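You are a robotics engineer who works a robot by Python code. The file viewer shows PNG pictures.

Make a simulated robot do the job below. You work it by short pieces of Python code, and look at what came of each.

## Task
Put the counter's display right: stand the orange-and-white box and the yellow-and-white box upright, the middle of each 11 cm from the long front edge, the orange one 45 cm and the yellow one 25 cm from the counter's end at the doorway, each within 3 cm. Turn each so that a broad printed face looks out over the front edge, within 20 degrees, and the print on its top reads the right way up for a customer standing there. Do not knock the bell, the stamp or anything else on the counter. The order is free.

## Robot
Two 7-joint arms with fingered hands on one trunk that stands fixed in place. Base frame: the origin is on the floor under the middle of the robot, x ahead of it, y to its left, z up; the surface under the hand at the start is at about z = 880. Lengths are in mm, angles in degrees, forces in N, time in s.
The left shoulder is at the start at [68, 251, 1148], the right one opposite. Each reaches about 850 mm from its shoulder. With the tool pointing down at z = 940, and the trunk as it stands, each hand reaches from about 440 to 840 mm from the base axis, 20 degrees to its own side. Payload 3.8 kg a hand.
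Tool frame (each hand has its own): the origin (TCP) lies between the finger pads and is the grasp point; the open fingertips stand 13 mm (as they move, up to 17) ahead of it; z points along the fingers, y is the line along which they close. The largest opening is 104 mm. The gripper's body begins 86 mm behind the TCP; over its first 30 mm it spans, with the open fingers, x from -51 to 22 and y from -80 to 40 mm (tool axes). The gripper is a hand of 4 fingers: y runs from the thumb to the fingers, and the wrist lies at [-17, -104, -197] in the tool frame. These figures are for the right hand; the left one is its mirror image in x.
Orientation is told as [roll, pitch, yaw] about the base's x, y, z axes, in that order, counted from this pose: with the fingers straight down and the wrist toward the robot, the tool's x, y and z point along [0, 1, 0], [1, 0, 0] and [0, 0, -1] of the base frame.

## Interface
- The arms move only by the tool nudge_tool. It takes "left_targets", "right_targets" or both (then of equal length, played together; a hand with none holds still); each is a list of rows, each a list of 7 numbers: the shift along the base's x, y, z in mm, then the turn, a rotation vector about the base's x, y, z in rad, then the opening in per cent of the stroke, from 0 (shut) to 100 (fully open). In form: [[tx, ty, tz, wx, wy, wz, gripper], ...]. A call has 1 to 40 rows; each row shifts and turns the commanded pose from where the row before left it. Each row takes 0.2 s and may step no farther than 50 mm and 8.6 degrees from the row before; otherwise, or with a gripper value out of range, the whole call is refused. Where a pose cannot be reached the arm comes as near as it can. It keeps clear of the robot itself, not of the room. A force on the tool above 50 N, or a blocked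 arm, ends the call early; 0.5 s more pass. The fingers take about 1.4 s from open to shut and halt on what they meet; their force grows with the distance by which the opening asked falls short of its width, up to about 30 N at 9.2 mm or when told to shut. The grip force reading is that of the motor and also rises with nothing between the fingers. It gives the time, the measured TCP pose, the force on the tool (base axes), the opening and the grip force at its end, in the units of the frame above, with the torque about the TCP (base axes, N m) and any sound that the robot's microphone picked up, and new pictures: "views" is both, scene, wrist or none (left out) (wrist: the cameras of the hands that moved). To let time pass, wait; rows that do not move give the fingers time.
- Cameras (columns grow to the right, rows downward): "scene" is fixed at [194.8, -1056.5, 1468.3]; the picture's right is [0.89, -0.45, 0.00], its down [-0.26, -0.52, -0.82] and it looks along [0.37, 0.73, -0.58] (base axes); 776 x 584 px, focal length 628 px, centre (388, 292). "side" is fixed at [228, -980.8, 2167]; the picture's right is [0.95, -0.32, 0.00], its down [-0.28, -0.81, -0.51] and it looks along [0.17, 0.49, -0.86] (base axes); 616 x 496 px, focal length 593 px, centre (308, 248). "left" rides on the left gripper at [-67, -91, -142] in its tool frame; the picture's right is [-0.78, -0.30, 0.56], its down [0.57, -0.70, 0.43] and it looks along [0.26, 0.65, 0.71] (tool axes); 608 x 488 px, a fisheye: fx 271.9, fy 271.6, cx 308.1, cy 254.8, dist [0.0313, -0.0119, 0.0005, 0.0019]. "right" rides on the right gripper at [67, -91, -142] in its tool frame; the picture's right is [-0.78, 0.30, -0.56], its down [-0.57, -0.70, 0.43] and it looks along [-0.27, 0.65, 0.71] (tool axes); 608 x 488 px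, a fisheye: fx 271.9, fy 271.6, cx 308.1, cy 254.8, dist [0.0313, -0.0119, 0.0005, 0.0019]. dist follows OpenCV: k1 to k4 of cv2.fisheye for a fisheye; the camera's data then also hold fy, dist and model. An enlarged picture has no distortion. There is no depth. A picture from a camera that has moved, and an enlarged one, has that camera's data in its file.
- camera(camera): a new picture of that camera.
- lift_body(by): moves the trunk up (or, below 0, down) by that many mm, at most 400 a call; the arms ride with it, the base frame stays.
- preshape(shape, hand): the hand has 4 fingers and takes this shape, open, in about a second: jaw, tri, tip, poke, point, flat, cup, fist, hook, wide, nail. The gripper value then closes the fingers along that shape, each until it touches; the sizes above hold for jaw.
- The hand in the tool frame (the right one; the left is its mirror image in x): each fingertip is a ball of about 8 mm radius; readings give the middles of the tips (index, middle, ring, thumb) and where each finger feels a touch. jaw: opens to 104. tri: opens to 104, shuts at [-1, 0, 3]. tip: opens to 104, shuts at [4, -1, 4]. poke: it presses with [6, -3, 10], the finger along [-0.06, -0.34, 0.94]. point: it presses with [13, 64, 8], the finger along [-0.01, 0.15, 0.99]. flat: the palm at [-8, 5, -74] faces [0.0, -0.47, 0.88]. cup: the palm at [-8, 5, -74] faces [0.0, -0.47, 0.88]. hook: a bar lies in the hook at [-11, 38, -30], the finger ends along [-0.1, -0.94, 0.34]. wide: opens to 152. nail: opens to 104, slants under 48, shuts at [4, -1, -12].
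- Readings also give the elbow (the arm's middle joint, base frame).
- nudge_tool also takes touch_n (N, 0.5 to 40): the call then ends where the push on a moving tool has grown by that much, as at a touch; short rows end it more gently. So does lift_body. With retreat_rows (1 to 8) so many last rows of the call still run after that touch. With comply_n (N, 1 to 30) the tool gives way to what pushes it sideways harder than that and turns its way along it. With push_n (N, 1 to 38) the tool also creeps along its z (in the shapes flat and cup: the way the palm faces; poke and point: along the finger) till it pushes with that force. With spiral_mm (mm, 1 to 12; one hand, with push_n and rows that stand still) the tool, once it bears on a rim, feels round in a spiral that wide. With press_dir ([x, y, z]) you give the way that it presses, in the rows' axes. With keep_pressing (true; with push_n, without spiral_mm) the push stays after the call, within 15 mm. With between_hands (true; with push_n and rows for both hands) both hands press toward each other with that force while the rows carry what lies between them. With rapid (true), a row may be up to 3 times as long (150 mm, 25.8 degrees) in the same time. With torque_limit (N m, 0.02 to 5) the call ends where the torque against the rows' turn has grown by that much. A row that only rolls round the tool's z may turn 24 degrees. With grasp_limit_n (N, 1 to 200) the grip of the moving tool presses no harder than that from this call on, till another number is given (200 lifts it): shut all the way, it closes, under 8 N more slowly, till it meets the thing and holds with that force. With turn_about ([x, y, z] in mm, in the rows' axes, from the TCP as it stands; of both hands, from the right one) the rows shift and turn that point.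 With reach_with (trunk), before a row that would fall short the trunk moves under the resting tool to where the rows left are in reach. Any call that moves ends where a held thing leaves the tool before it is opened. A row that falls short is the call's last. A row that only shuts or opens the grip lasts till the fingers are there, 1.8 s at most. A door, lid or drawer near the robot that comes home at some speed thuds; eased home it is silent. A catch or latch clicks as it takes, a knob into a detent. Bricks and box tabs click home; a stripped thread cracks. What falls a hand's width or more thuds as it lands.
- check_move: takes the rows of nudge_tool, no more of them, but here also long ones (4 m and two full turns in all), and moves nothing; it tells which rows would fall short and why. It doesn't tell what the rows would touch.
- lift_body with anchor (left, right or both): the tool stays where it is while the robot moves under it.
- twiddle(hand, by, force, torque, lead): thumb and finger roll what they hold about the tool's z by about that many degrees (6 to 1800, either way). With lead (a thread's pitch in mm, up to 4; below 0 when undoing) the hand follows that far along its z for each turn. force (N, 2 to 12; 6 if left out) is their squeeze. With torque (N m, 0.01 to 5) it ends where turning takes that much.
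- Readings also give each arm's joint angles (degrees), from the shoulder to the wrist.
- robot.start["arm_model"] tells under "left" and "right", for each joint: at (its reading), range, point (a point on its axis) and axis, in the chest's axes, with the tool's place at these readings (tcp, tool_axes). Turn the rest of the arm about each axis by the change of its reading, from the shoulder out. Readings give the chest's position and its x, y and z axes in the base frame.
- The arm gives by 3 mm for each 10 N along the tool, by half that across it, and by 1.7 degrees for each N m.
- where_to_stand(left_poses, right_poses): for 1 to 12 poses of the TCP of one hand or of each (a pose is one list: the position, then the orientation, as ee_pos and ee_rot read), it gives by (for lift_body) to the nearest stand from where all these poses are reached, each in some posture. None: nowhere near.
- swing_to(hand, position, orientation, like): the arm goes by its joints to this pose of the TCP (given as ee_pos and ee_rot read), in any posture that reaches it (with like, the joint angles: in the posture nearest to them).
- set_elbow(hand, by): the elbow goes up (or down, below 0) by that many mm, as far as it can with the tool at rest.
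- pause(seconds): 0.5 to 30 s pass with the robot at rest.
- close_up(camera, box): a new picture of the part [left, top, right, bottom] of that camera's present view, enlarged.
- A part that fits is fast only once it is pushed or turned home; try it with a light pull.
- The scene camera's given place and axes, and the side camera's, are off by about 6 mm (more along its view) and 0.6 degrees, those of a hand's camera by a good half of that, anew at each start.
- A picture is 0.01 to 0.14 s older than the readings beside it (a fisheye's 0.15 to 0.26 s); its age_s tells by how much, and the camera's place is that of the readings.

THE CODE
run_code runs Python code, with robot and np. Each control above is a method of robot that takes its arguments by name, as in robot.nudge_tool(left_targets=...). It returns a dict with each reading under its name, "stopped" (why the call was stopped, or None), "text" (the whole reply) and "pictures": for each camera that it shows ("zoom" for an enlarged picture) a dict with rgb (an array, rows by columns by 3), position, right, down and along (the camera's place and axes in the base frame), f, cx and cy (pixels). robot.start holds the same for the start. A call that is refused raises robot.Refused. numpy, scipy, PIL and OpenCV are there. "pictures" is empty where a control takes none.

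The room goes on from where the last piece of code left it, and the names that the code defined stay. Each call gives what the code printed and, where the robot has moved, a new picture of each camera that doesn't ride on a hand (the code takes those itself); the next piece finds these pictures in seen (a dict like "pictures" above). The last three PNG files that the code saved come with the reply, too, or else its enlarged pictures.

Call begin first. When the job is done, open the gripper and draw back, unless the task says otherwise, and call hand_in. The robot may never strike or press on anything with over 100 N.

Request:
begin()

```text
The code runs in /workdir/runs/start0.
time: 0.0
left_ee_pos: [426.5, -70.3, 1164.9]
left_ee_rot: [0.1, 0.1, 0.0]
left_contact_force: [-0.3, 1.0, -0.6]
left_ft_torque: [0.01, 0.02, 0.02]
left_opening: 103.8
left_grip_force: 0.0
left_shape: jaw
left_fingertips: [[-11.8, 59.2, 3.2], [11.3, 59.8, 4.0], [35.4, 59.2, -0.6], [-0.6, -59.6, 0.6]]
left_joint angles: [114.5, -0.3, -66.3, 99.3, 72.2, -115.4, 91.3]
left_elbow: [371.4, 223.2, 1255.1]
right_ee_pos: [347.3, -503.6, 1086.8]
right_ee_rot: [0.0, 0.1, 0.1]
right_contact_force: [-0.7, 0.1, 1.2]
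right_ft_torque: [-0.01, -0.04, -0.01]
right_opening: 103.7
right_grip_force: 0.1
right_shape: jaw
right_fingertips: [[12.3, 58.2, 3.0], [-10.5, 60.2, 3.8], [-35.9, 58.6, 0.2], [0.7, -59.4, 0.6]]
right_joint angles: [-9.7, 68.6, 65.4, 123.7, 84.6, -104.5, 14.3]
right_elbow: [53.0, -561.9, 1055.6]
trunk travel left (down, up): [-300.0, 456.0]
chest position: [51.8, -1.6, 1150.3]
chest axes: [[0.9913, 0.0002, -0.1317], [0.0, 1.0, 0.0018], [0.1317, -0.0018, 0.9913]]
at 0 s; pictures: scene, side
```

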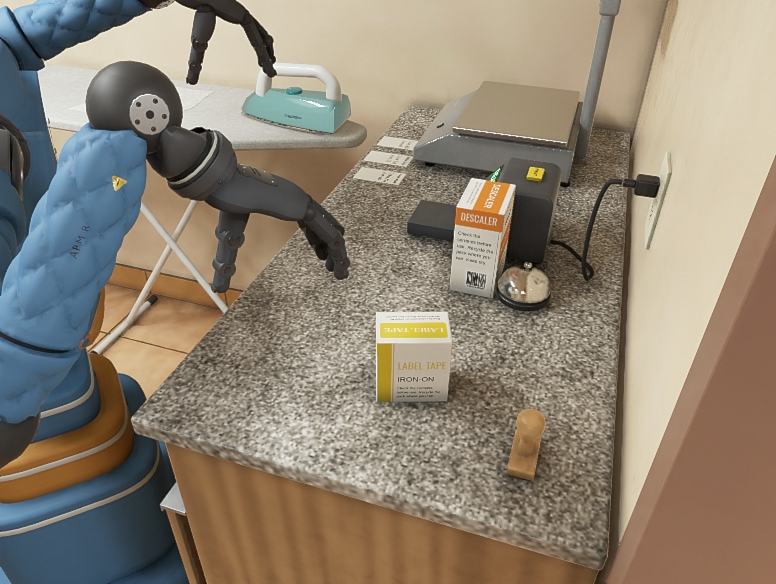

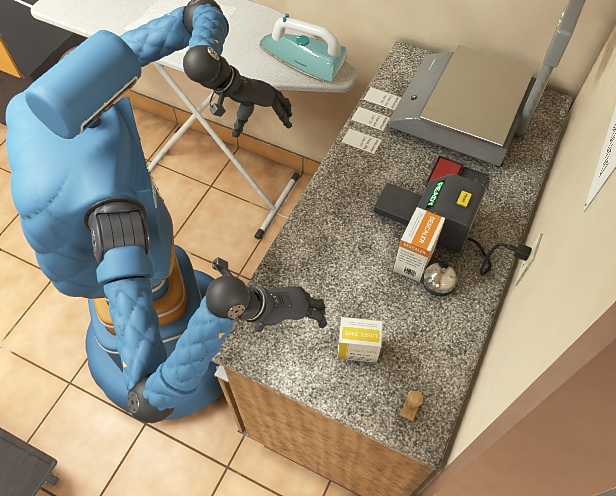

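```python
import numpy as np, json
from PIL import Image
print(robot.start.keys())
for k,v in robot.start['pictures'].items():
    print(k,{a:(b if a!='rgb' else b.shape) for a,b in v.items()})
print(robot.start['arm_model'])
r=robot.close_up(camera='scene',box=[410,150,590,330])
print(r['text'])
Z1=r['pictures']['zoom']; Image.fromarray(Z1['rgb']).save('z1.png')
r=robot.close_up(camera='scene',box=[350,285,490,425])
Z2=r['pictures']['zoom']; Image.fromarray(Z2['rgb']).save('z2.png')
r=robot.close_up(camera='side',box=[320,180,510,380])
Z3=r['pictures']['zoom']; Image.fromarray(Z3['rgb']).save('z3.png')
for Z in (Z1,Z2,Z3): print({a:(b if a!='rgb' else b.shape) for a,b in Z.items()})
```

```text
dict_keys(['stopped', 'text', 'time', 'left_ee_pos', 'left_ee_rot', 'left_contact_force', 'left_ft_torque', 'left_opening', 'left_grip_force', 'left_shape', 'left_fingertips', 'left_joint angles', 'left_elbow', 'right_ee_pos', 'right_ee_rot', 'right_contact_force', 'right_ft_torque', 'right_opening', 'right_grip_force', 'right_shape', 'right_fingertips', 'right_joint angles', 'right_elbow', 'trunk travel left (down, up)', 'chest position', 'chest axes', 'pictures', 'arm_model'])
scene {'position': array([  194.8, -1056.5,  1468.3]), 'right': array([ 0.8917, -0.4526,  0.    ]), 'down': array([-0.262 , -0.5162, -0.8154]), 'along': array([ 0.369 ,  0.7271, -0.5789]), 'f': 627.9, 'cx': 388.0, 'cy': 292.0, 'age_s': 0.02, 'rgb': (584, 776, 3)}
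right {'position': array([ 255.7, -435.9, 1230. ]), 'right': array([ 0.2991, -0.7759,  0.5554]), 'down': array([-0.7004, -0.5738, -0.4244]), 'along': array([ 0.648 , -0.262 , -0.7152]), 'f': 271.9, 'cx': 308.1, 'cy': 254.8, 'fy': 271.6, 'dist': array([ 0.0313, -0.0119,  0.0005,  0.0019]), 'model': 'fisheye', 'age_s': 0.211, 'rgb': (488, 608, 3)}
left {'position': array([ 336.6, -138.9, 1306.6]), 'right': array([-0.2963, -0.7748, -0.5585]), 'down': array([-0.7018,  0.5732, -0.423 ]), 'along': array([ 0.6478,  0.2666, -0.7135]), 'f': 271.9, 'cx': 308.1, 'cy': 254.8, 'fy': 271.6, 'dist': array([ 0.0313, -0.0119,  0.0005,  0.0019]), 'model': 'fisheye', 'age_s': 0.215, 'rgb': (488, 608, 3)}
side {'position': array([ 228. , -980.8, 2167. ]), 'right': array([ 0.9468, -0.3219,  0.    ]), 'down': array([-0.276 , -0.8117, -0.5147]), 'along': array([ 0.1657,  0.4873, -0.8574]), 'f': 592.8, 'cx': 308.0, 'cy': 248.0, 'age_s': 0.016, 'rgb': (496, 616, 3)}
{'left': {'at': [114.52, -0.33, -66.29, 99.26, 72.18, -115.42, 91.32], 'range': [[-66.0, 170.0], [-23.0, 147.0], [-147.0, 147.0], [2.0, 144.0], [-164.0, 164.0], [-115.0, 115.0], [-172.0, 172.0]], 'point': [[16.7, 183.7, 0.2], [16.7, 252.7, 0.1], [104.6, 252.2, 40.5], [304.5, 224.0, 145.5], [300.0, 133.6, 187.4], [235.9, -49.0, 246.6], [274.6, -49.1, 207.5]], 'axis': [[-0.0002, -1.0, 0.0018], [-0.4176, 0.0017, 0.9086], [-0.9086, 0.0052, -0.4176], [0.3802, -0.4037, -0.8322], [0.3168, 0.9021, -0.2929], [-0.7109, 0.0214, -0.703], [-0.7031, 0.002, 0.7111]], 'slides': [False, False, False, False, False, False, False], 'tcp': [365.7, -66.3, 65.8], 'tool_axes': [[0.0003, 1.0, -0.0025], [0.991, 0.0, 0.1336], [0.1336, -0.0025, -0.991]]}, 'right': {'at': [-9.72, 68.6, 65.42, 123.71, 84.64, -104.47, 14.29], 'range': [[-66.0, 170.0], [-23.0, 147.0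], [-147.0, 147.0], [2.0, 144.0], [-164.0, 164.0], [-115.0, 115.0], [-172.0, 172.0]], 'point': [[16.6, -179.5, 0.9], [16.6, -248.6, 1.0], [10.7, -338.7, -33.6], [13.2, -558.7, -91.8], [67.6, -564.0, -8.4], [167.1, -515.0, 160.9], [205.8, -515.1, 121.8]], 'axis': [[-0.0002, -1.0, 0.0018], [-0.9861, 0.0005, 0.1659], [-0.0608, -0.9317, -0.3582], [-0.8325, -0.1506, 0.5331], [0.4918, 0.2421, 0.8364], [0.1762, -0.9684, 0.1767], [0.7028, -0.0019, -0.7114]], 'slides': [False, False, False, False, False, False, False], 'tcp': [296.8, -498.7, -20.1], 'tool_axes': [[-0.0007, 1.0, -0.0034], [0.9911, 0.0011, 0.1332], [0.1332, -0.0032, -0.9911]]}}
3.24 times; it has an f, cx and cy of its own
{'position': array([  194.8, -1056.5,  1468.3]), 'right': array([ 0.8917, -0.4526,  0.    ]), 'down': array([-0.262 , -0.5162, -0.8154]), 'along': array([ 0.369 ,  0.7271, -0.5789]), 'f': 2037.1, 'cx': 24.6, 'cy': 460.7, 'age_s': 0.02, 'rgb': (584, 776, 3)}
{'position': array([  194.8, -1056.5,  1468.3]), 'right': array([ 0.8917, -0.4526,  0.    ]), 'down': array([-0.262 , -0.5162, -0.8154]), 'along': array([ 0.369 ,  0.7271, -0.5789]), 'f': 2619.1, 'cx': 254.5, 'cy': 29.2, 'age_s': 0.02, 'rgb': (584, 776, 3)}
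{'position': array([ 228. , -980.8, 2167. ]), 'right': array([ 0.9468, -0.3219,  0.    ]), 'down': array([-0.276 , -0.8117, -0.5147]), 'along': array([ 0.1657,  0.4873, -0.8574]), 'f': 1470.1, 'cx': 42.6, 'cy': 168.6, 'age_s': 0.016, 'rgb': (496, 616, 3)}
at 0 s; pictures: z1.png, z2.png, z3.png
```

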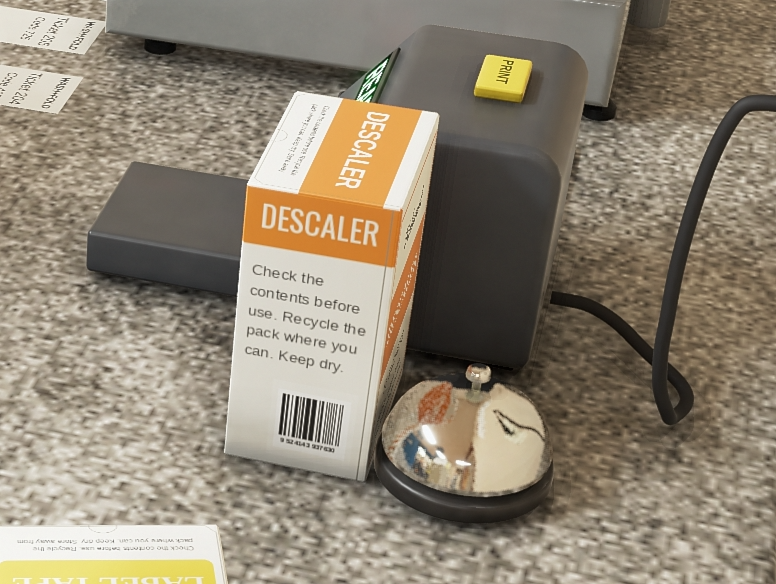

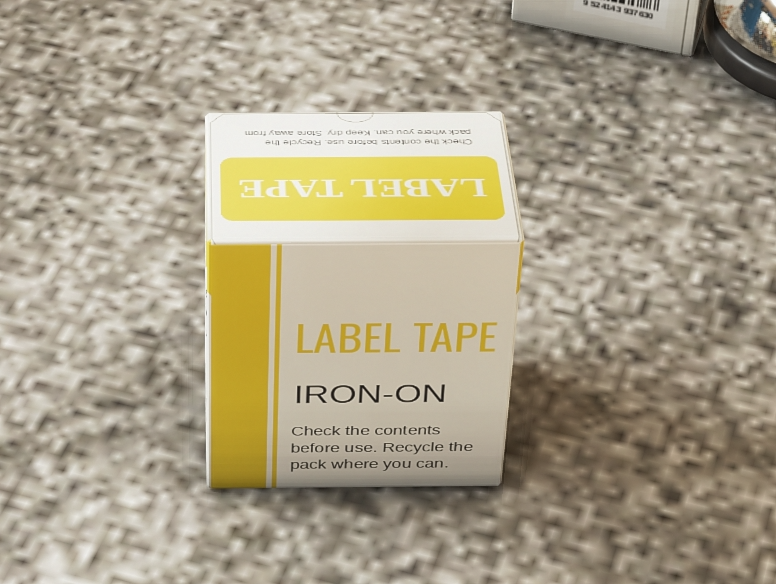

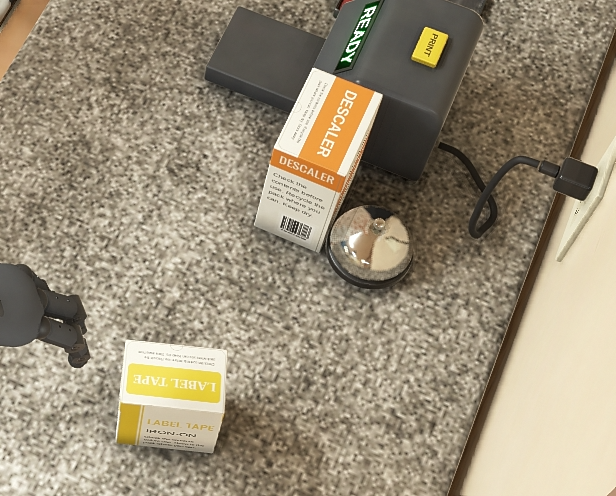

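```python
import cv2
def ray(P,u,v):
    if P.get('model')=='fisheye':
        K=np.array([[P['f'],0,P['cx']],[0,P['fy'],P['cy']],[0,0,1.]])
        x,y=cv2.fisheye.undistortPoints(np.array([[[u,v]]],float),K,np.array(P['dist'],float))[0,0]
    else:
        x,y=(u-P['cx'])/P['f'],(v-P['cy'])/P['f']
    d=x*np.array(P['right'])+y*np.array(P['down'])+np.array(P['along'])
    return np.array(P['position'],float),d/np.linalg.norm(d)
def onz(P,u,v,z):
    o,d=ray(P,u,v); return o+d*(z-o[2])/d[2]
def tri(*obs):
    A=np.zeros((3,3));b=np.zeros(3);R=[]
    for P,u,v in obs:
        o,d=ray(P,u,v);M=np.eye(3)-np.outer(d,d);A+=M;b+=M@o;R.append((o,M))
    p=np.linalg.solve(A,b)
    return p,[round(float(np.linalg.norm(M@(p-o))),1) for o,M in R]
def proj(P,p):
    q=np.array(p,float)-P['position']; x,y,z=q@P['right'],q@P['down'],q@P['along']
    if P.get('model')=='fisheye':
        r=np.hypot(x,y);th=np.arctan2(r,z);k=P['dist']
        td=th*(1+k[0]*th**2+k[1]*th**4+k[2]*th**6+k[3]*th**8)
        return np.array([P['cx']+P['f']*td*x/r,P['cy']+P['fy']*td*y/r])
    return np.array([P['cx']+P['f']*x/z,P['cy']+P['f']*y/z])
np.set_printoptions(precision=1,suppress=True)
S=robot.start['pictures']['scene'];D=robot.start['pictures']['side']
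print('orange top')
for a,b in [((247,184),(275,146)),((402,210),(340,173)),((439,113),(382,94)),((296,91),(315,68))]:
    print(tri((Z1,*a),(Z3,*b)))
print('orange bottom')
for a,b in [((224,452),(254,225)),((366,481),(317,251))]:
    print(tri((Z1,*a),(Z3,*b)))
print('yellow top')
for a,b in [((207,243),(119,403)),((523,242),(224,412)),((505,112),(227,349)),((205,112),(125,340))]:
    print(tri((Z2,*a),(Z3,*b)))
print('yellow bottom')
for a,b in [((208,487),(116,444)),((502,486),(213,453))]:
    print(tri((Z2,*a),(Z3,*b)))
print('bell',tri((Z1,478,372),(Z3,379,223)))
print('counter')
print(tri((S,131,418),(D,215,357)), tri((S,607,568),(D,437,468)), tri((S,411,105),(D,396,41)))
for u,v in [(131,418),(607,568),(411,105),(240,297)]: print(onz(S,u,v,880))
for u,v in [(215,357),(437,468),(396,41)]: print(onz(D,u,v,880))
Image.fromarray(robot.start['pictures']['right']['rgb']).save('r.png')
Image.fromarray(robot.start['pictures']['left']['rgb']).save('l.png')
```

```text
orange top
(array([ 646.2, -388.8, 1049.5]), [2.7, 2.7])
(array([ 693.2, -433.7, 1046.8]), [0.5, 0.5])
(array([ 761.9, -369.7, 1050.2]), [1.5, 1.5])
(array([ 713.6, -324.3, 1052.6]), [2.8, 2.8])
orange bottom
(array([ 643.4, -390.5,  907.5]), [3.3, 3.3])
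(array([ 692.9, -435.4,  903.1]), [1.7, 1.7])
yellow top
(array([ 437.3, -556.3, 1001.3]), [3.0, 3.0])
(array([ 519.7, -589.7,  995.1]), [3.3, 3.3])
(array([ 544.1, -538.3,  997.6]), [2.6, 2.6])
(array([ 462. , -504.3, 1003.1]), [3.0, 3.0])
yellow bottom
(array([ 436.9, -558.1,  908.9]), [4.1, 4.1])
(array([ 518.4, -591.4,  901.5]), [3.8, 3.8])
bell (array([ 738.6, -450.8,  959.8]), [2.6, 2.6])
counter
(array([ 172.5, -480.3,  939.6]), [12.2, 12.2]) (array([ 563.3, -834.8,  858.3]), [1.4, 1.4]) (array([968.7, 343.4, 924.5]), [2.8, 2.8])
[ 156.3 -415.7  880. ]
[ 549.3 -841.6  880. ]
[1034.5  456.5  880. ]
[ 352.3 -222.7  880. ]
[ 182.6 -455.5  880. ]
[ 558.6 -838.4  880. ]
[992.6 392.2 880. ]
at 0 s; pictures: r.png, l.png
```

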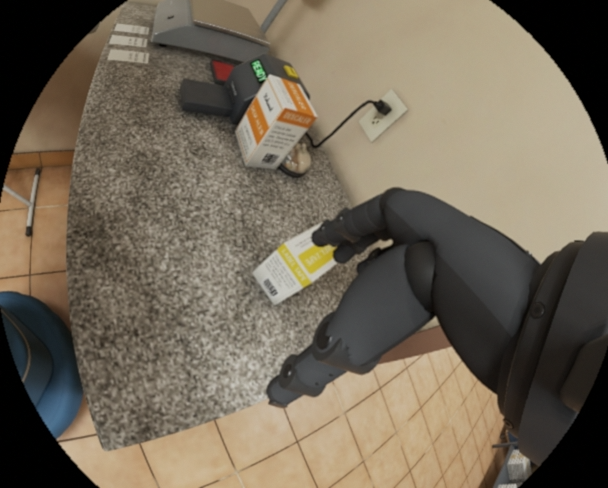

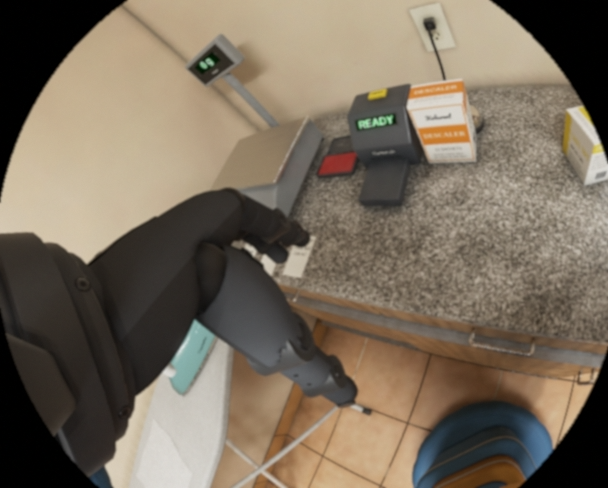

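```python
def cu(cam,box,name=None):
    r=robot.close_up(camera=cam,box=box); P=r['pictures']['zoom']
    if name: Image.fromarray(P['rgb']).save(name)
    return P
R1=cu('right',[215,55,345,185],'a.png')
R2=cu('right',[235,205,355,315],'b.png')
L1=cu('left',[345,55,505,215],'c.png')
for Z in (R1,R2,L1): print({a:(b if a!='rgb' else b.shape) for a,b in Z.items()})
```

```text
{'position': array([ 255.7, -435.9, 1230. ]), 'right': array([ 0.3, -0.8,  0.6]), 'down': array([-0.7, -0.6, -0.4]), 'along': array([ 0.6, -0.3, -0.7]), 'f': 909.5, 'cx': 426.0, 'cy': 846.9, 'age_s': 0.211, 'rgb': (608, 608, 3)}
{'position': array([ 255.7, -435.9, 1230. ]), 'right': array([ 0.3, -0.8,  0.6]), 'down': array([-0.7, -0.6, -0.4]), 'along': array([ 0.6, -0.3, -0.7]), 'f': 1333.5, 'cx': 372.2, 'cy': 276.5, 'age_s': 0.211, 'rgb': (608, 608, 3)}
{'position': array([ 336.6, -138.9, 1306.6]), 'right': array([-0.3, -0.8, -0.6]), 'down': array([-0.7,  0.6, -0.4]), 'along': array([ 0.6,  0.3, -0.7]), 'f': 616.7, 'cx': -82.8, 'cy': 699.2, 'age_s': 0.215, 'rgb': (608, 608, 3)}
at 0 s; pictures: a.png, b.png, c.png
```

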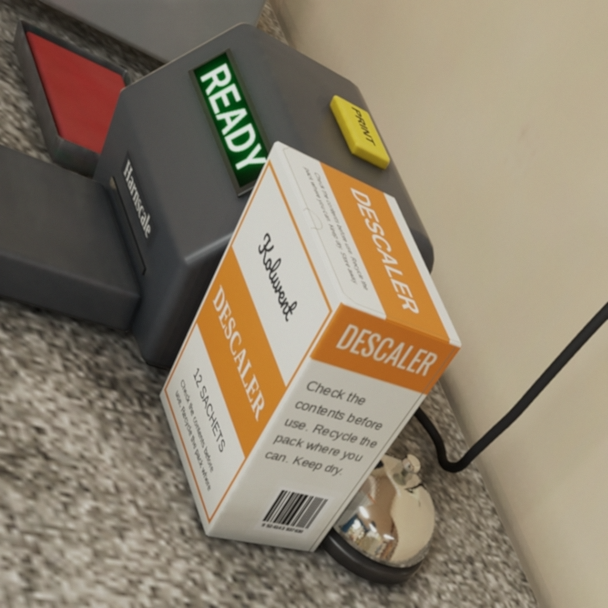

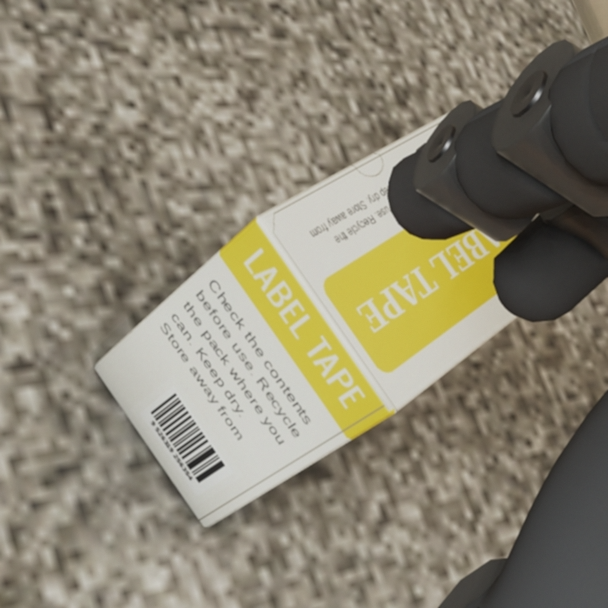

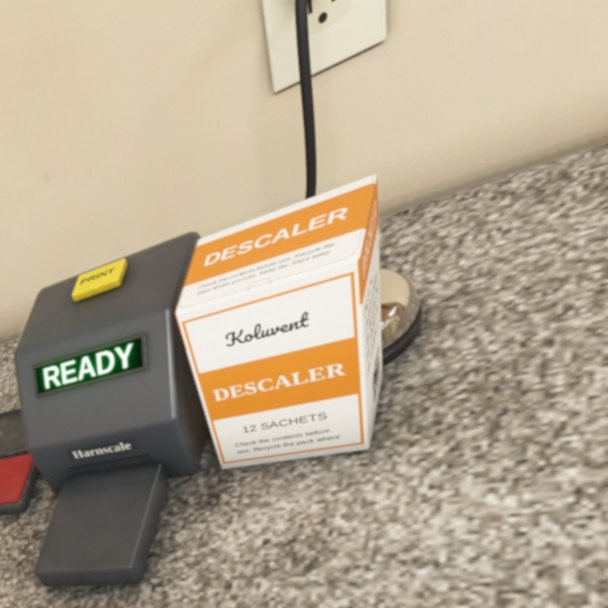

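```python
O={'A':[(Z1,247,184),(Z3,275,146),(R1,340,304),(L1,359,262)],
'B':[(Z1,402,210),(Z3,340,173),(R1,461,347),(L1,376,175)],
'C':[(Z1,439,113),(Z3,382,94),(R1,392,195),(L1,199,239)],
'D':[(Z1,296,91),(Z3,315,68),(R1,276,141),(L1,176,311)],
'Ab':[(Z1,224,452),(Z3,254,225),(R1,207,536),(L1,369,450)],
'Db':[(R1,160,396),(L1,222,469)],
'Bb':[(Z1,366,481),(Z3,317,251),(R1,314,551)]}
for k,o in O.items(): print(k,tri(*o), tri(*[x for x in o if x[0] is R1 or x[0] is L1]) if k!='Bb' else '')
Y={'a':[(Z2,207,243),(Z3,119,403),(R2,395,413)],
'd':[(Z2,205,112),(Z3,125,340),(R2,256,217)],
'ab':[(Z2,208,487),(Z3,116,444),(R2,204,527)]}
for k,o in Y.items(): print(k,tri(*o))
C1=cu('scene',[100,370,220,490],'a.png')
C2=cu('right',[60,390,170,480],'b.png')
C3=cu('side',[190,310,290,410],'c.png')
```

```text
A (array([ 653.7, -376.2, 1034. ]), [7.1, 5.4, 1.4, 3.7]) (array([ 655.1, -376.1, 1030.6]), [1.4, 1.4])
B (array([ 700.5, -424.5, 1034.8]), [5.2, 3.4, 1.7, 2.8]) (array([ 704.7, -425.5, 1031.1]), [0.9, 0.9])
C (array([ 771.7, -356.2, 1035.3]), [6.4, 5.5, 1.3, 2.9]) (array([ 770.8, -354.9, 1033.9]), [0.8, 0.8])
D (array([ 723.4, -308.7, 1036.1]), [7.4, 6.5, 1.5, 3.1]) (array([ 724.9, -307.7, 1033.2]), [0.7, 0.7])
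Ab (array([ 652.1, -376.4,  888.7]), [6.4, 6.6, 1.0, 3.2]) (array([ 655. , -376.2,  884. ]), [1.1, 1.1])
Db (array([ 724.5, -306.8,  884.8]), [0.6, 0.6]) (array([ 724.5, -306.8,  884.8]), [0.6, 0.6])
Bb (array([ 698.5, -427. ,  891.5]), [3.6, 4.2, 2.5]) 
a (array([ 442.1, -546.4,  988.4]), [4.2, 6.0, 3.0])
d (array([ 466.7, -493.4,  989.8]), [4.2, 6.3, 3.0])
ab (array([ 442.7, -545.9,  890.2]), [5.3, 7.5, 3.3])
at 0 s; pictures: a.png, b.png, c.png
```

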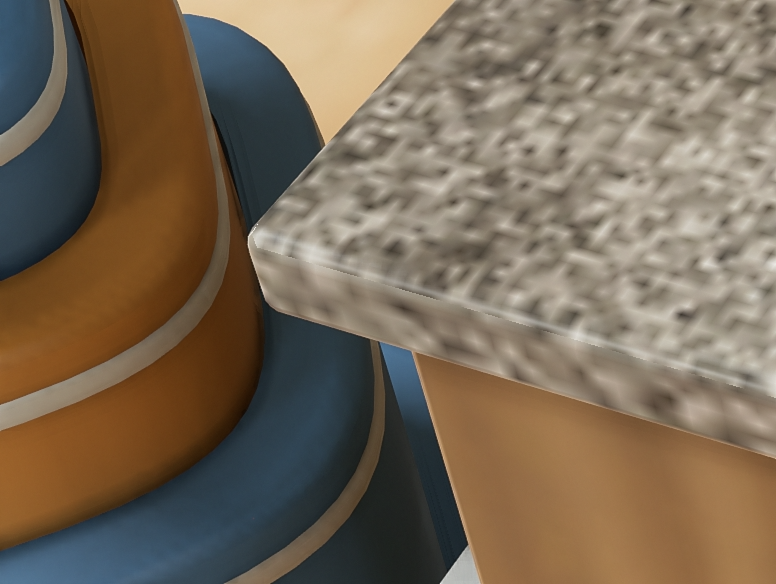

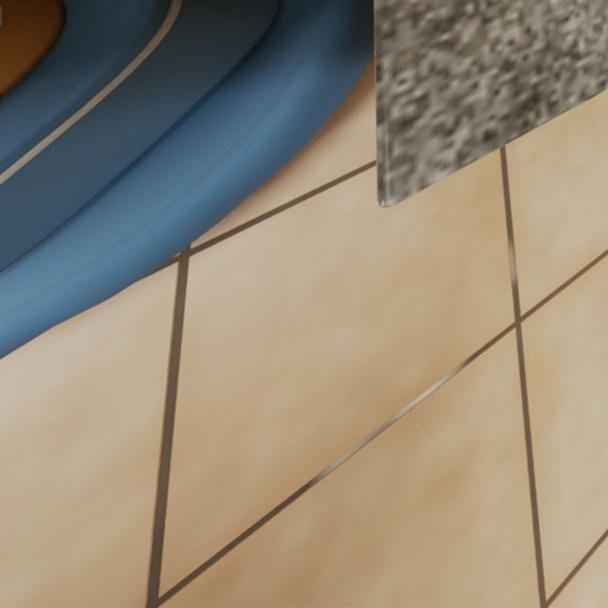

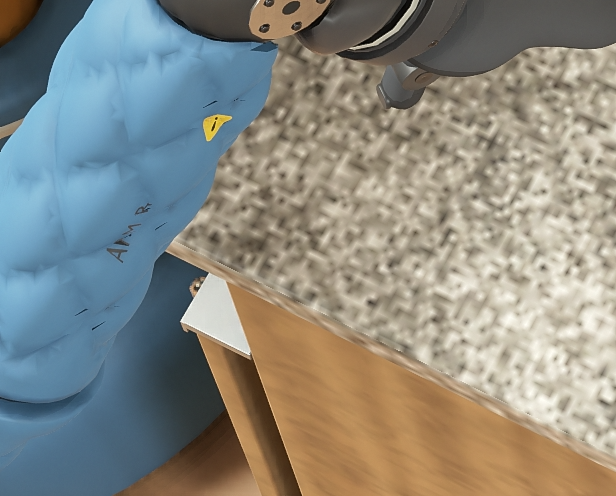

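```python
from scipy.optimize import least_squares
from scipy.spatial.transform import Rotation as Rot
RR=robot.start['pictures']['right'];LL=robot.start['pictures']['left']
print(tri((C1,251,234),(C2,383,205)), onz(C2,383,205,882), onz(C1,251,234,882))
print('front edge right cam')
for u,v in [(374,5),(377,120)]: print(onz(C2,u,v,882))
for u,v in [(67,230),(73,150),(90,75),(75,330)]: print(onz(RR,u,v,882))
print('end edge right cam')
for u,v in [(500,148),(606,92)]: print(onz(C2,u,v,882))
for u,v in [(200,424),(260,404)]: print(onz(RR,u,v,882))
print('scene')
for u,v in [(450,2),(251,234),(775,397)]: print(onz(C1,u,v,882))

def camid(P):
    p=np.array(P['position'])
    for i,Q in enumerate([S,D,RR,LL]):
        if np.linalg.norm(p-Q['position'])<1: return i
def adj(P,x):
    Q=dict(P);R=Rot.from_rotvec(x[3:6]).as_matrix()
    Q['position']=np.array(P['position'])+x[:3]
    for k in('right','down','along'):Q[k]=R@np.array(P[k])
    return Q
obs={**{'O'+k:v for k,v in O.items()},**{'Y'+k:v for k,v in Y.items()}}
obs['Yb']=[(Z2,523,242),(Z3,224,412)];obs['Yc']=[(Z2,505,112),(Z3,227,349)];obs['Ybb']=[(Z2,502,486),(Z3,213,453)]
obs['Ydb']=[(R2,95,368)]
obs['corner']=[(C1,251,234),(C2,383,205)]
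obs['bell']=[(Z1,478,372),(Z3,379,223),(R1,411,463)]
keys=list(obs)
x0=[0]*24
for k in keys: x0+=list(tri(*obs[k])[0] if len(obs[k])>1 else onz(*obs[k][0],882))
x0+=[882]
def res(x):
    r=[]
    for i in range(4):
        s=1 if i<2 else .55
        r+=list(x[6*i:6*i+3]/(5*s))+list(x[6*i+3:6*i+6]/(np.radians(.5)*s))
    for j,k in enumerate(keys):
        p=x[24+3*j:27+3*j]
        for P,u,v in obs[k]:
            i=camid(P);r+=list((proj(adj(P,x[6*i:6*i+6]),p)-[u,v])/2.0)
        if k in('OAb','ODb','OBb','Yab','Ybb','Ydb','corner'): r.append((p[2]-x[-1])/1.0)
    return np.array(r)
sol=least_squares(res,np.array(x0,float),x_scale=np.array(([1]*3+[.002]*3)*4+[1]*(len(x0)-24)))
X=sol.x;print(sol.cost)
PT={k:X[24+3*j:27+3*j] for j,k in enumerate(keys)}
for k in keys:print(k,PT[k])
print('z',X[-1])
for i in range(4):print(X[6*i:6*i+3],np.degrees(X[6*i+3:6*i+6]).round(2).tolist())
```

```text
(array([ 162.8, -434.6,  894.8]), [4.8, 4.8]) [ 164.3 -435.4  882. ] [ 157.4 -418.5  882. ]
front edge right cam
[ 227.6 -369.1  882. ]
[ 189.2 -408.3  882. ]
[ 354.7 -243.2  882. ]
[ 454.7 -137.   882. ]
[612.6  29.  882. ]
[ 264.2 -338.7  882. ]
end edge right cam
[ 192.7 -467.5  882. ]
[ 228.3 -504.1  882. ]
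[ 249.5 -521.8  882. ]
[ 307.  -583.6  882. ]
scene
[ 221.1 -352.1  882. ]
[ 157.4 -418.5  882. ]
[ 263.1 -532.3  882. ]
12.293655154665288
OA [ 657.  -377.2 1029.8]
OB [ 705.1 -426.5 1030.4]
OC [ 776.  -356.8 1031.2]
OD [ 727.4 -308.8 1031.7]
OAb [ 655.9 -377.2  882.8]
ODb [ 726.5 -307.7  882.5]
OBb [ 705.  -426.3  882.4]
Ya [ 445.1 -546.8  982. ]
Yd [ 470.6 -492.7  982.1]
Yab [ 445.5 -545.5  882.6]
Yb [ 527.6 -582.7  978.2]
Yc [ 553.2 -530.2  979.7]
Ybb [ 526.3 -584.7  882.4]
Ydb [ 470.6 -493.1  882.5]
corner [ 162.8 -435.3  882.4]
bell [ 751.1 -441.2  940.4]
z 882.5165763499634
[ 5.8  2.1 -3.1] [-0.69, -0.03, 0.13]
[ 0.1 -0.5  2. ] [0.2, 0.09, -0.31]
[-1.7 -0.4 -0.8] [0.06, 0.0, -0.16]
[-0.1 -0.1  1.2] [-0.05, -0.0, 0.03]
at 0 s; pictures: none, as the robot has not moved
```

```python
def fix(P):
    i=camid(P); return adj(P,X[6*i:6*i+6])
C0=np.array([163.5,-435.3]);ang=np.radians(45.8)
U=np.array([np.cos(ang),np.sin(ang)]);N=np.array([np.sin(ang),-np.cos(ang)])
def st(p): 
    q=np.array(p[:2])-C0; return np.array([q@U,q@N]+list(p[2:]))
def xy(s,t,z): return np.r_[C0+s*U+t*N,z]
for k in keys: print(k,st(PT[k]))
Sf,Df=fix(S),fix(D)
print('edge', [st(onz(Sf,u,v,882.5)) for u,v in [(131,418),(607,568),(411,105),(240,297),(632,131)]])
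print('edge', [st(onz(Df,u,v,882.5)) for u,v in [(437,468),(396,41),(260,265),(573,96)]])
p,e=tri((fix(Z1),88,233),(fix(Z3),206,66),(fix(L1),140,573));print('tray near',st(p),e)
p,e=tri((fix(Z1),131,162),(fix(Z3),238,7),(fix(L1),37,575));print('tray far',st(p),e)
p,e=tri((fix(Z1),503,76),(fix(Z3),431,45),(fix(L1),98,277),(fix(R1),362,130));print('print btn',st(p),e)
p,e=tri((fix(L1),196,234),(fix(R1),432,255),(fix(Z1),553,160));print('printer back near top',st(p),e)
p,e=tri((fix(L1),197,470),(fix(R1),152,366));print('printer front near bottom',st(p),e)
print('iron',tri((Sf,297,68),(Df,308,27)))
print('stamp',st(tri((Sf,530,420),(Df,415,398))[0]))
oc=np.mean([PT[k] for k in('OA','OB','OC','OD')],0);yc=np.mean([PT[k] for k in('Ya','Yb','Yc','Yd')],0)
print(oc,yc,xy(450,110,0),xy(250,110,0))
print(robot.where_to_stand(right_poses=[[oc[0],oc[1],1005,0,0,-45],[oc[0],oc[1],1100,0,0,-45],[*xy(450,110,1005),0,0,-45]])['text'])
print(robot.where_to_stand(right_poses=[[yc[0],yc[1],955,0,0,-114],[yc[0],yc[1],1050,0,0,-114],[*xy(250,110,955),0,0,-45]])['text'])
print(robot.check_move(right_targets=[[yc[0]-347,yc[1]+503,0,0,0,np.radians(-114),100],[0,0,-130,0,0,0,100],[0,0,60,0,0,0,100],[416-yc[0],-332-yc[1],0,0,0,np.radians(70),100],[0,0,-60,0,0,0,100]])['text'])
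print(robot.check_move(left_targets=[[-40,300,30,0,0,0,100]])['text'])
```

```text
OA [ 385.7  313.2 1029.8]
OB [ 383.9  382.2 1030.4]
OC [ 483.3  384.4 1031.2]
OD [ 483.9  316.  1031.7]
OAb [385.  312.5 882.8]
ODb [484.  314.7 882.5]
OBb [384.  382.  882.4]
Ya [116.4 279.6 982. ]
Yd [172.9 260.2 982.1]
Yab [117.6 279.  882.6]
Yb [148.1 363.8 978.2]
Yc [203.7 345.5 979.7]
Ybb [145.8 364.3 882.4]
Ydb [172.7 260.5 882.5]
corner [ -0.5  -0.5 882.4]
bell [405.4 425.4 940.4]
edge [array([ -0.8,  -1.4, 882.5]), array([-26.7, 565.3, 882.5]), array([1182.4,   24.2,  882.5]), array([265.5,   5.5, 882.5]), array([1176.1,  590.1,  882.5])]
edge [array([-12.9, 561.9, 882.5]), array([1178.7,   20.7,  882.5]), array([260.5,   6.7, 882.5]), array([1173.2,  587.8,  882.5])]
tray near [522.7 201.6 909.8] [2.3, 3.5, 5.6]
tray far [611.9 203.5 909.3] [1.7, 1.9, 2.7]
print btn [ 566.8  408.4 1016.6] [1.3, 0.7, 0.7, 0.1]
printer back near top [ 501.9  440.  1003.8] [0.8, 0.8, 1.6]
printer front near bottom [502.6 314.1 886.3] [0.6, 0.6]
iron (array([ 695.1,  388.4, 1021.2]), [3.7, 3.7])
stamp [ 83.9 468.1 946.7]
[ 716.4 -367.3 1030.8] [ 499.1 -538.1  980.5] [ 556.1 -189.4    0. ] [ 416.7 -332.8    0. ]
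by: -100.0
by: 0.0
every row is in reach
right fingertips at the last pose, as now bent (base frame): [[465.0, -363.0, 955.0], [450.0, -380.0, 954.0], [432.0, -397.0, 958.0], [371.0, -289.0, 957.0]]
every row is in reach
left fingertips at the last pose, as now bent (base frame): [[444.0, 219.0, 1192.0], [445.0, 242.0, 1191.0], [445.0, 266.0, 1195.0], [325.0, 231.0, 1194.0]]
at 0 s; pictures: scene, side
```

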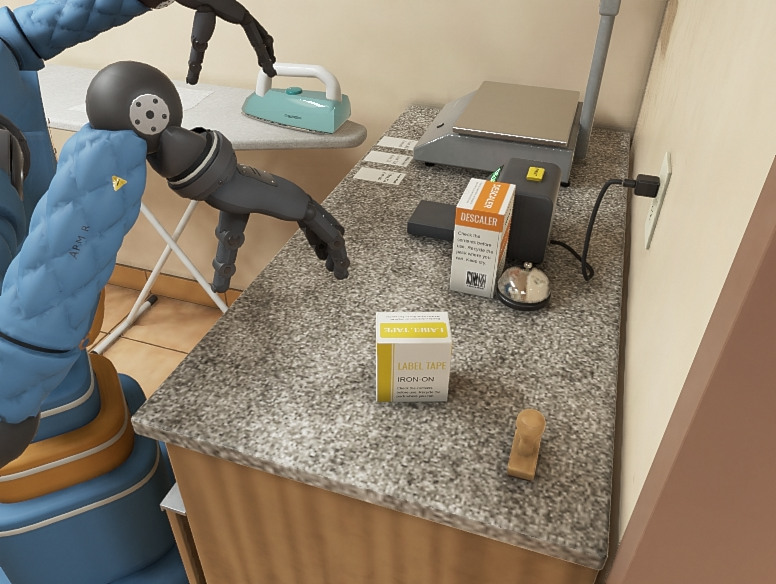

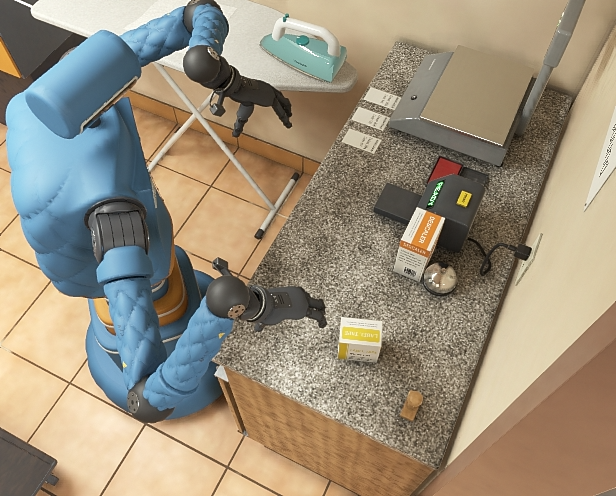

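```python
ang=np.radians(44.7)
U=np.array([np.cos(ang),np.sin(ang)]);N=np.array([np.sin(ang),-np.cos(ang)])
B0=np.array([[0,1,0],[1,0,0],[0,0,-1.]]).T
state={}
def upd(r):
    for h in('left','right'):
        if h+'_ee_pos' in r: state[h]=(np.array(r[h+'_ee_pos'],float),np.array(r[h+'_ee_rot'],float))
    state['r']=r
    return r
upd(robot.start)
def rows_to(h,pos,rot,grip,step=30,astep=6):
    p0,e0=state[h]
    R0=Rot.from_euler('xyz',e0,degrees=True);R1_=Rot.from_euler('xyz',rot,degrees=True)
    w=(R1_*R0.inv()).as_rotvec();d=np.array(pos,float)-p0
    n=int(max(1,np.ceil(np.linalg.norm(d)/step),np.ceil(np.degrees(np.linalg.norm(w))/astep)))
    return [[*(d/n),*(w/n),grip] for _ in range(n)]
def show(r,h):
    print('t',r['time'],'stopped',r['stopped'],*[f"\n {k}: {r[h+'_'+k]}" for k in('ee_pos','ee_rot','contact_force','ft_torque','opening','grip_force','joint angles','elbow')])
def go(h,pos,rot,grip,step=30,astep=6,quiet=False,**kw):
    rows=rows_to(h,pos,rot,grip,step,astep)
    r=upd(robot.nudge_tool(**{h+'_targets':[[float(a) for a in x] for x in rows]},**kw))
    if not quiet: show(r,h)
    return r
r=go('left',[390,200,1195],[0,0,0],100)
print(r['text'])
r=go('right',[yc[0],yc[1],1075],[0,0,-114],100,views='wrist')
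Image.fromarray(r['pictures']['right']['rgb']).save('r.png')
```

```text
t 3.1 stopped None 
 ee_pos: [387.8, 201.4, 1196.5] 
 ee_rot: [-0.1, 0.0, 0.0] 
 contact_force: [0.9, 0.0, -0.8] 
 ft_torque: [0.03, -0.01, -0.01] 
 opening: 103.8 
 grip_force: 0.1 
 joint angles: [130.7, 53.0, -71.6, 127.8, 97.8, -103.4, 75.4] 
 elbow: [244.6, 490.2, 1273.9]
time: 3.1
left_ee_pos: [387.8, 201.4, 1196.5]
left_ee_rot: [-0.1, 0.0, 0.0]
left_contact_force: [0.9, 0.0, -0.8]
left_ft_torque: [0.03, -0.01, -0.01]
left_opening: 103.8
left_grip_force: 0.1
left_shape: jaw
left_fingertips: [[-11.8, 59.2, 3.2], [11.3, 59.8, 4.0], [35.4, 59.2, -0.6], [-0.6, -59.6, 0.6]]
left_joint angles: [130.7, 53.0, -71.6, 127.8, 97.8, -103.4, 75.4]
left_elbow: [244.6, 490.2, 1273.9]
right_ee_pos: [346.4, -501.7, 1088.3]
right_ee_rot: [0.0, 0.1, 0.1]
right_contact_force: [0.3, 0.5, 0.1]
right_ft_torque: [-0.02, 0.01, 0.0]
right_opening: 103.7
right_grip_force: 0.1
right_shape: jaw
right_fingertips: [[12.3, 58.2, 3.0], [-10.5, 60.2, 3.8], [-34.7, 59.6, -0.1], [0.7, -59.4, 0.6]]
right_joint angles: [-9.7, 68.6, 65.3, 123.5, 84.6, -104.4, 14.2]
right_elbow: [53.0, -561.9, 1055.6]
left joints allow a turn about the tool's z of: [180.0, -130.0]
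trunk travel left (down, up): [-300.0, 456.0]
chest position: [50.7, 0.0, 1150.3]
chest axes: [[0.9914, 0.0001, -0.1311], [-0.0001, 1.0, 0.0007], [0.1311, -0.0007, 0.9914]]
t 8.3 stopped None 
 ee_pos: [495.5, -537.5, 1072.8] 
 ee_rot: [0.0, 0.2, -113.8] 
 contact_force: [-0.4, 0.2, -0.9] 
 ft_torque: [0.03, 0.0, -0.01] 
 opening: 103.7 
 grip_force: 0.0 
 joint angles: [-31.7, 129.3, 33.4, 83.8, 92.1, -104.9, 127.5] 
 elbow: [228.0, -492.4, 1299.7]
at 8 s; pictures: scene, side, r.png
```

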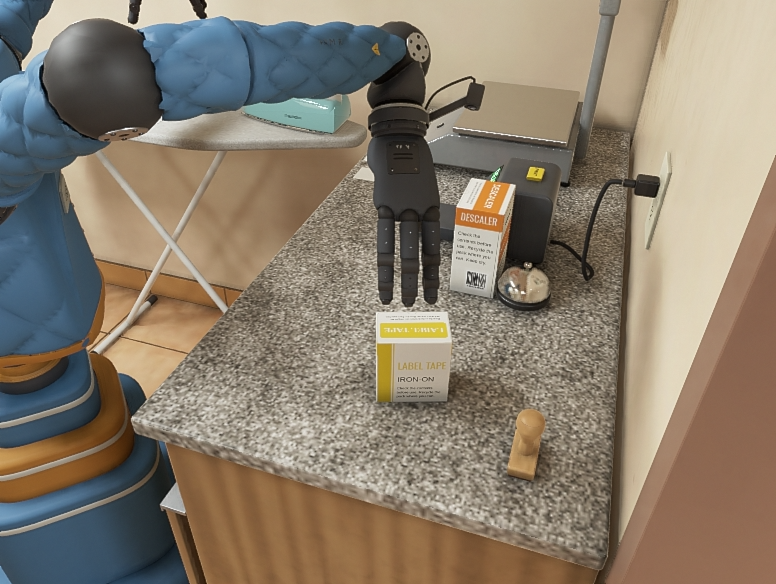

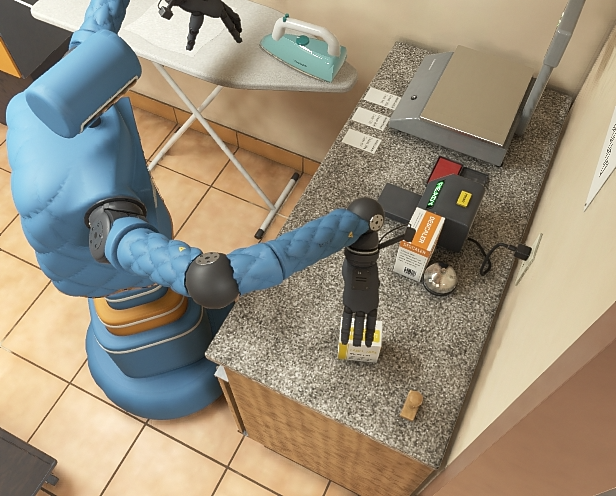

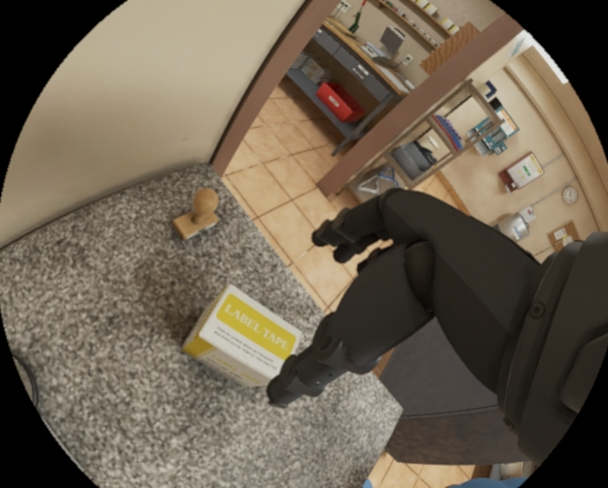

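```python
R3=cu('right',[170,270,320,410],'a.png')
for k in('Ya','Yb','Yc','Yd'):print(k,proj(R3,PT[k]))
R3f=r['pictures']['right']
print(st(onz(R3f,402,410,882.5)), st(onz(R3f,214,164,882.5)), st(onz(R3f,365,478,882.5)),st(onz(R3f,300,283,882.5)))
```

```text
Ya [527.4 221.1]
Yb [265.7  64.7]
Yc [132.1 250.1]
Yd [448.1 423.1]
[ -0.3  -0.7 882.5] [ -9.8 554.4 882.5] [147.2   0.6 882.5] [ -1.9 304.1 882.5]
at 8 s; pictures: a.png
```

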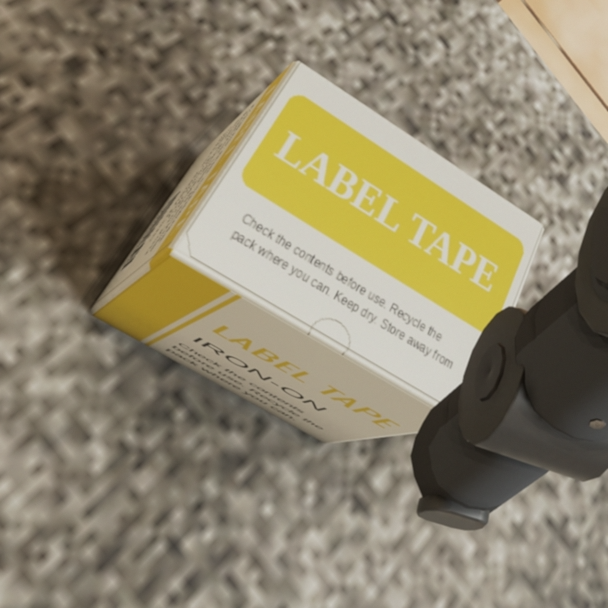

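```python
ya=tri((R3,543,224),(fix(R2),395,413),(fix(Z2),207,243),(fix(Z3),119,403));print(ya)
yb=tri((R3,297,61),(fix(Z2),523,242),(fix(Z3),224,412));print(yb)
ycc=tri((R3,169,252),(fix(Z2),505,112),(fix(Z3),227,349));print(ycc)
print(tri((R3,325,443),(fix(R2),95,368)))
for u,v in[(543,224),(297,61),(169,252)]:print(onz(R3,u,v,982),onz(R3,u,v,985))
print(onz(R3,91,312,882.5),onz(R3,325,443,882.5))
```

```text
(array([ 443.5, -546.8,  983.8]), [2.6, 1.0, 1.7, 1.2])
(array([ 524. , -584.9,  983.1]), [3.7, 2.2, 2.5])
(array([ 549.5, -531.5,  983.5]), [4.2, 2.7, 2.1])
(array([ 467.6, -492. ,  887.4]), [0.3, 0.3])
[ 439.5 -546.5  982. ] [ 441.5 -545.7  985. ]
[ 520.1 -583.9  982. ] [ 521.  -582.6  985. ]
[ 545.4 -529.9  982. ] [ 546.  -529.3  985. ]
[ 546.  -530.3  882.5] [ 465.8 -491.9  882.5]
at 8 s; pictures: none, as the robot has not moved
```

```python
yaw=-115
def tx(yaw): return np.array([-np.sin(np.radians(yaw)),np.cos(np.radians(yaw)),0])
def ty(yaw): return np.array([np.cos(np.radians(yaw)),np.sin(np.radians(yaw)),0])
yc=np.array([495.5,-538,983.])
g=yc+5*tx(yaw)
r=go('right',[g[0],g[1],1015],[0,0,yaw],100,step=20)
r=go('right',[g[0],g[1],950],[0,0,yaw],100,step=10,touch_n=5,views='wrist')
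Image.fromarray(r['pictures']['right']['rgb']).save('r.png')
P=cu('scene',[330,230,510,420],'a.png')
```

```text
t 9.5 stopped None 
 ee_pos: [503.3, -540.1, 1015.4] 
 ee_rot: [-0.2, -0.3, -115.1] 
 contact_force: [-0.3, 0.7, 0.9] 
 ft_torque: [0.01, 0.03, 0.0] 
 opening: 103.7 
 grip_force: 0.1 
 joint angles: [-38.5, 129.5, 32.5, 83.7, 91.7, -99.4, 132.0] 
 elbow: [240.5, -485.9, 1277.1]
t 12.7 stopped None 
 ee_pos: [497.4, -540.5, 951.7] 
 ee_rot: [0.1, 0.0, -115.0] 
 contact_force: [-0.4, -0.6, -0.3] 
 ft_torque: [0.02, -0.03, 0.0] 
 opening: 103.7 
 grip_force: 0.0 
 joint angles: [-44.3, 128.0, 30.9, 86.8, 89.6, -92.7, 137.5] 
 elbow: [251.5, -497.8, 1257.1]
at 13 s; pictures: scene, side, r.png, a.png
```

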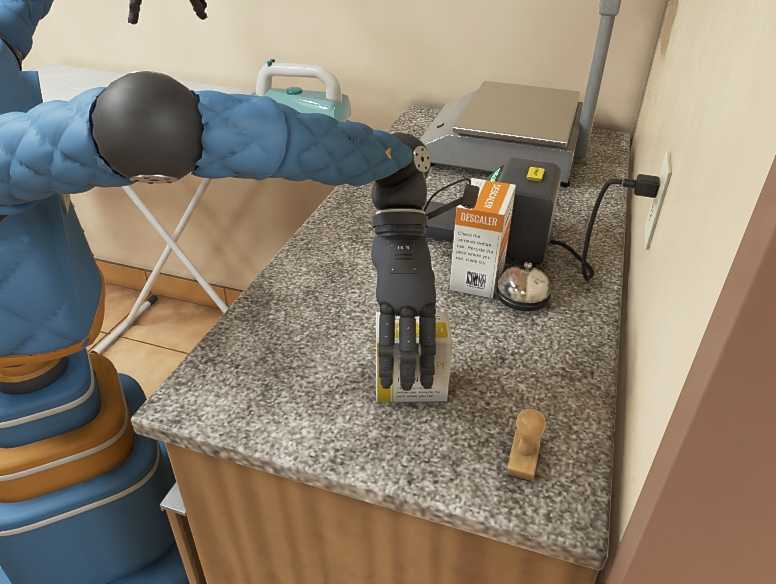

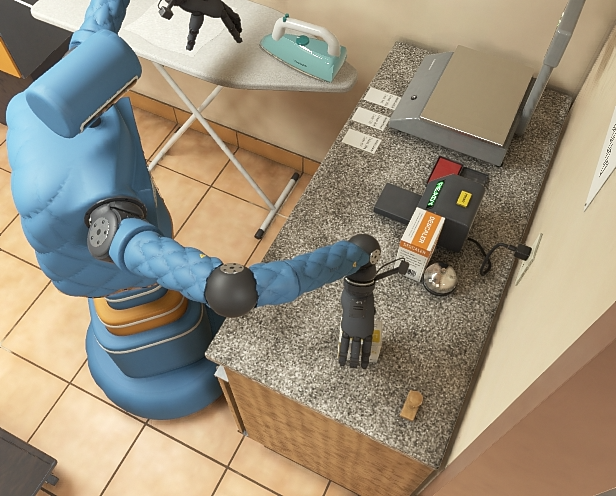

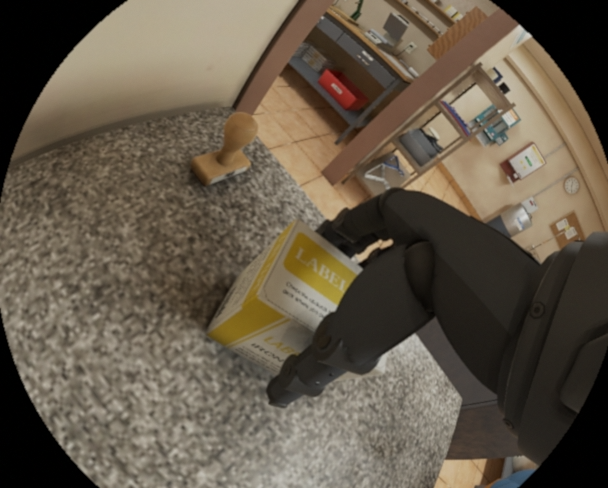

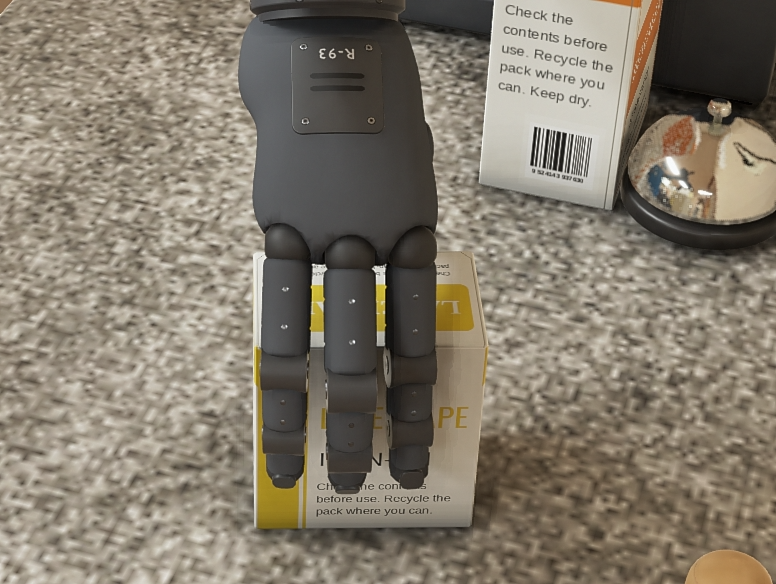

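```python
r=upd(robot.nudge_tool(right_targets=[[1.5,-0.5,0,0,0,0,85],[0,0,0,0,0,0,70]],grasp_limit_n=12))
r=upd(robot.nudge_tool(right_targets=[[0,0,0,0,0,0,0],[0,0,0,0,0,0,0],[0,0,0,0,0,0,0]],grasp_limit_n=12,views='wrist'))
print(r['text'])
Image.fromarray(r['pictures']['right']['rgb']).save('r.png')
P=cu('scene',[330,230,510,420],'a.png')
```

```text
time: 16.0
left_ee_pos: [388.0, 201.4, 1196.6]
left_ee_rot: [-0.1, 0.0, 0.0]
left_contact_force: [0.0, 0.3, -0.4]
left_mean force: [0.12, -0.12, 0.03]
left_ft_torque: [0.02, 0.0, -0.04]
left_opening: 103.8
left_grip_force: 0.1
left_shape: jaw
left_fingertips: [[-11.8, 59.2, 3.2], [11.3, 59.8, 4.0], [35.4, 59.2, -0.6], [-0.6, -59.6, 0.6]]
left_joint angles: [130.9, 53.0, -71.5, 127.9, 98.0, -103.5, 75.5]
left_elbow: [244.6, 490.2, 1273.9]
right_ee_pos: [499.3, -541.6, 950.7]
right_ee_rot: [0.1, 0.1, -115.0]
right_contact_force: [-0.5, -1.0, 0.7]
right_mean force: [0.09, -0.13, -0.09]
right_ft_torque: [-0.01, -0.06, 0.01]
right_opening: 53.5
right_grip_force: 11.9
right_shape: jaw
right_fingertips: [[9.5, 30.1, 4.3], [-10.6, 29.7, 3.8], [-31.9, 29.0, -0.4], [-0.1, -40.5, 3.1]]
right_touch: [[10.2, 24.1, 4.0], [-11.5, 24.1, 2.9], [-32.0, 23.3, 0.9], [-0.6, -34.5, 2.6]]
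right_joint angles: [-44.6, 128.2, 31.0, 86.1, 89.7, -92.6, 137.1]
right_elbow: [249.9, -490.8, 1253.8]
right joints allow a turn about the tool's z of: [80.0, -220.0]
trunk travel left (down, up): [-300.0, 456.0]
chest position: [53.1, -1.0, 1148.4]
chest axes: [[0.9912, 0.0001, -0.1325], [0.0, 1.0, 0.0006], [0.1325, -0.0006, 0.9912]]
at 16 s; pictures: scene, side, r.png, a.png
```

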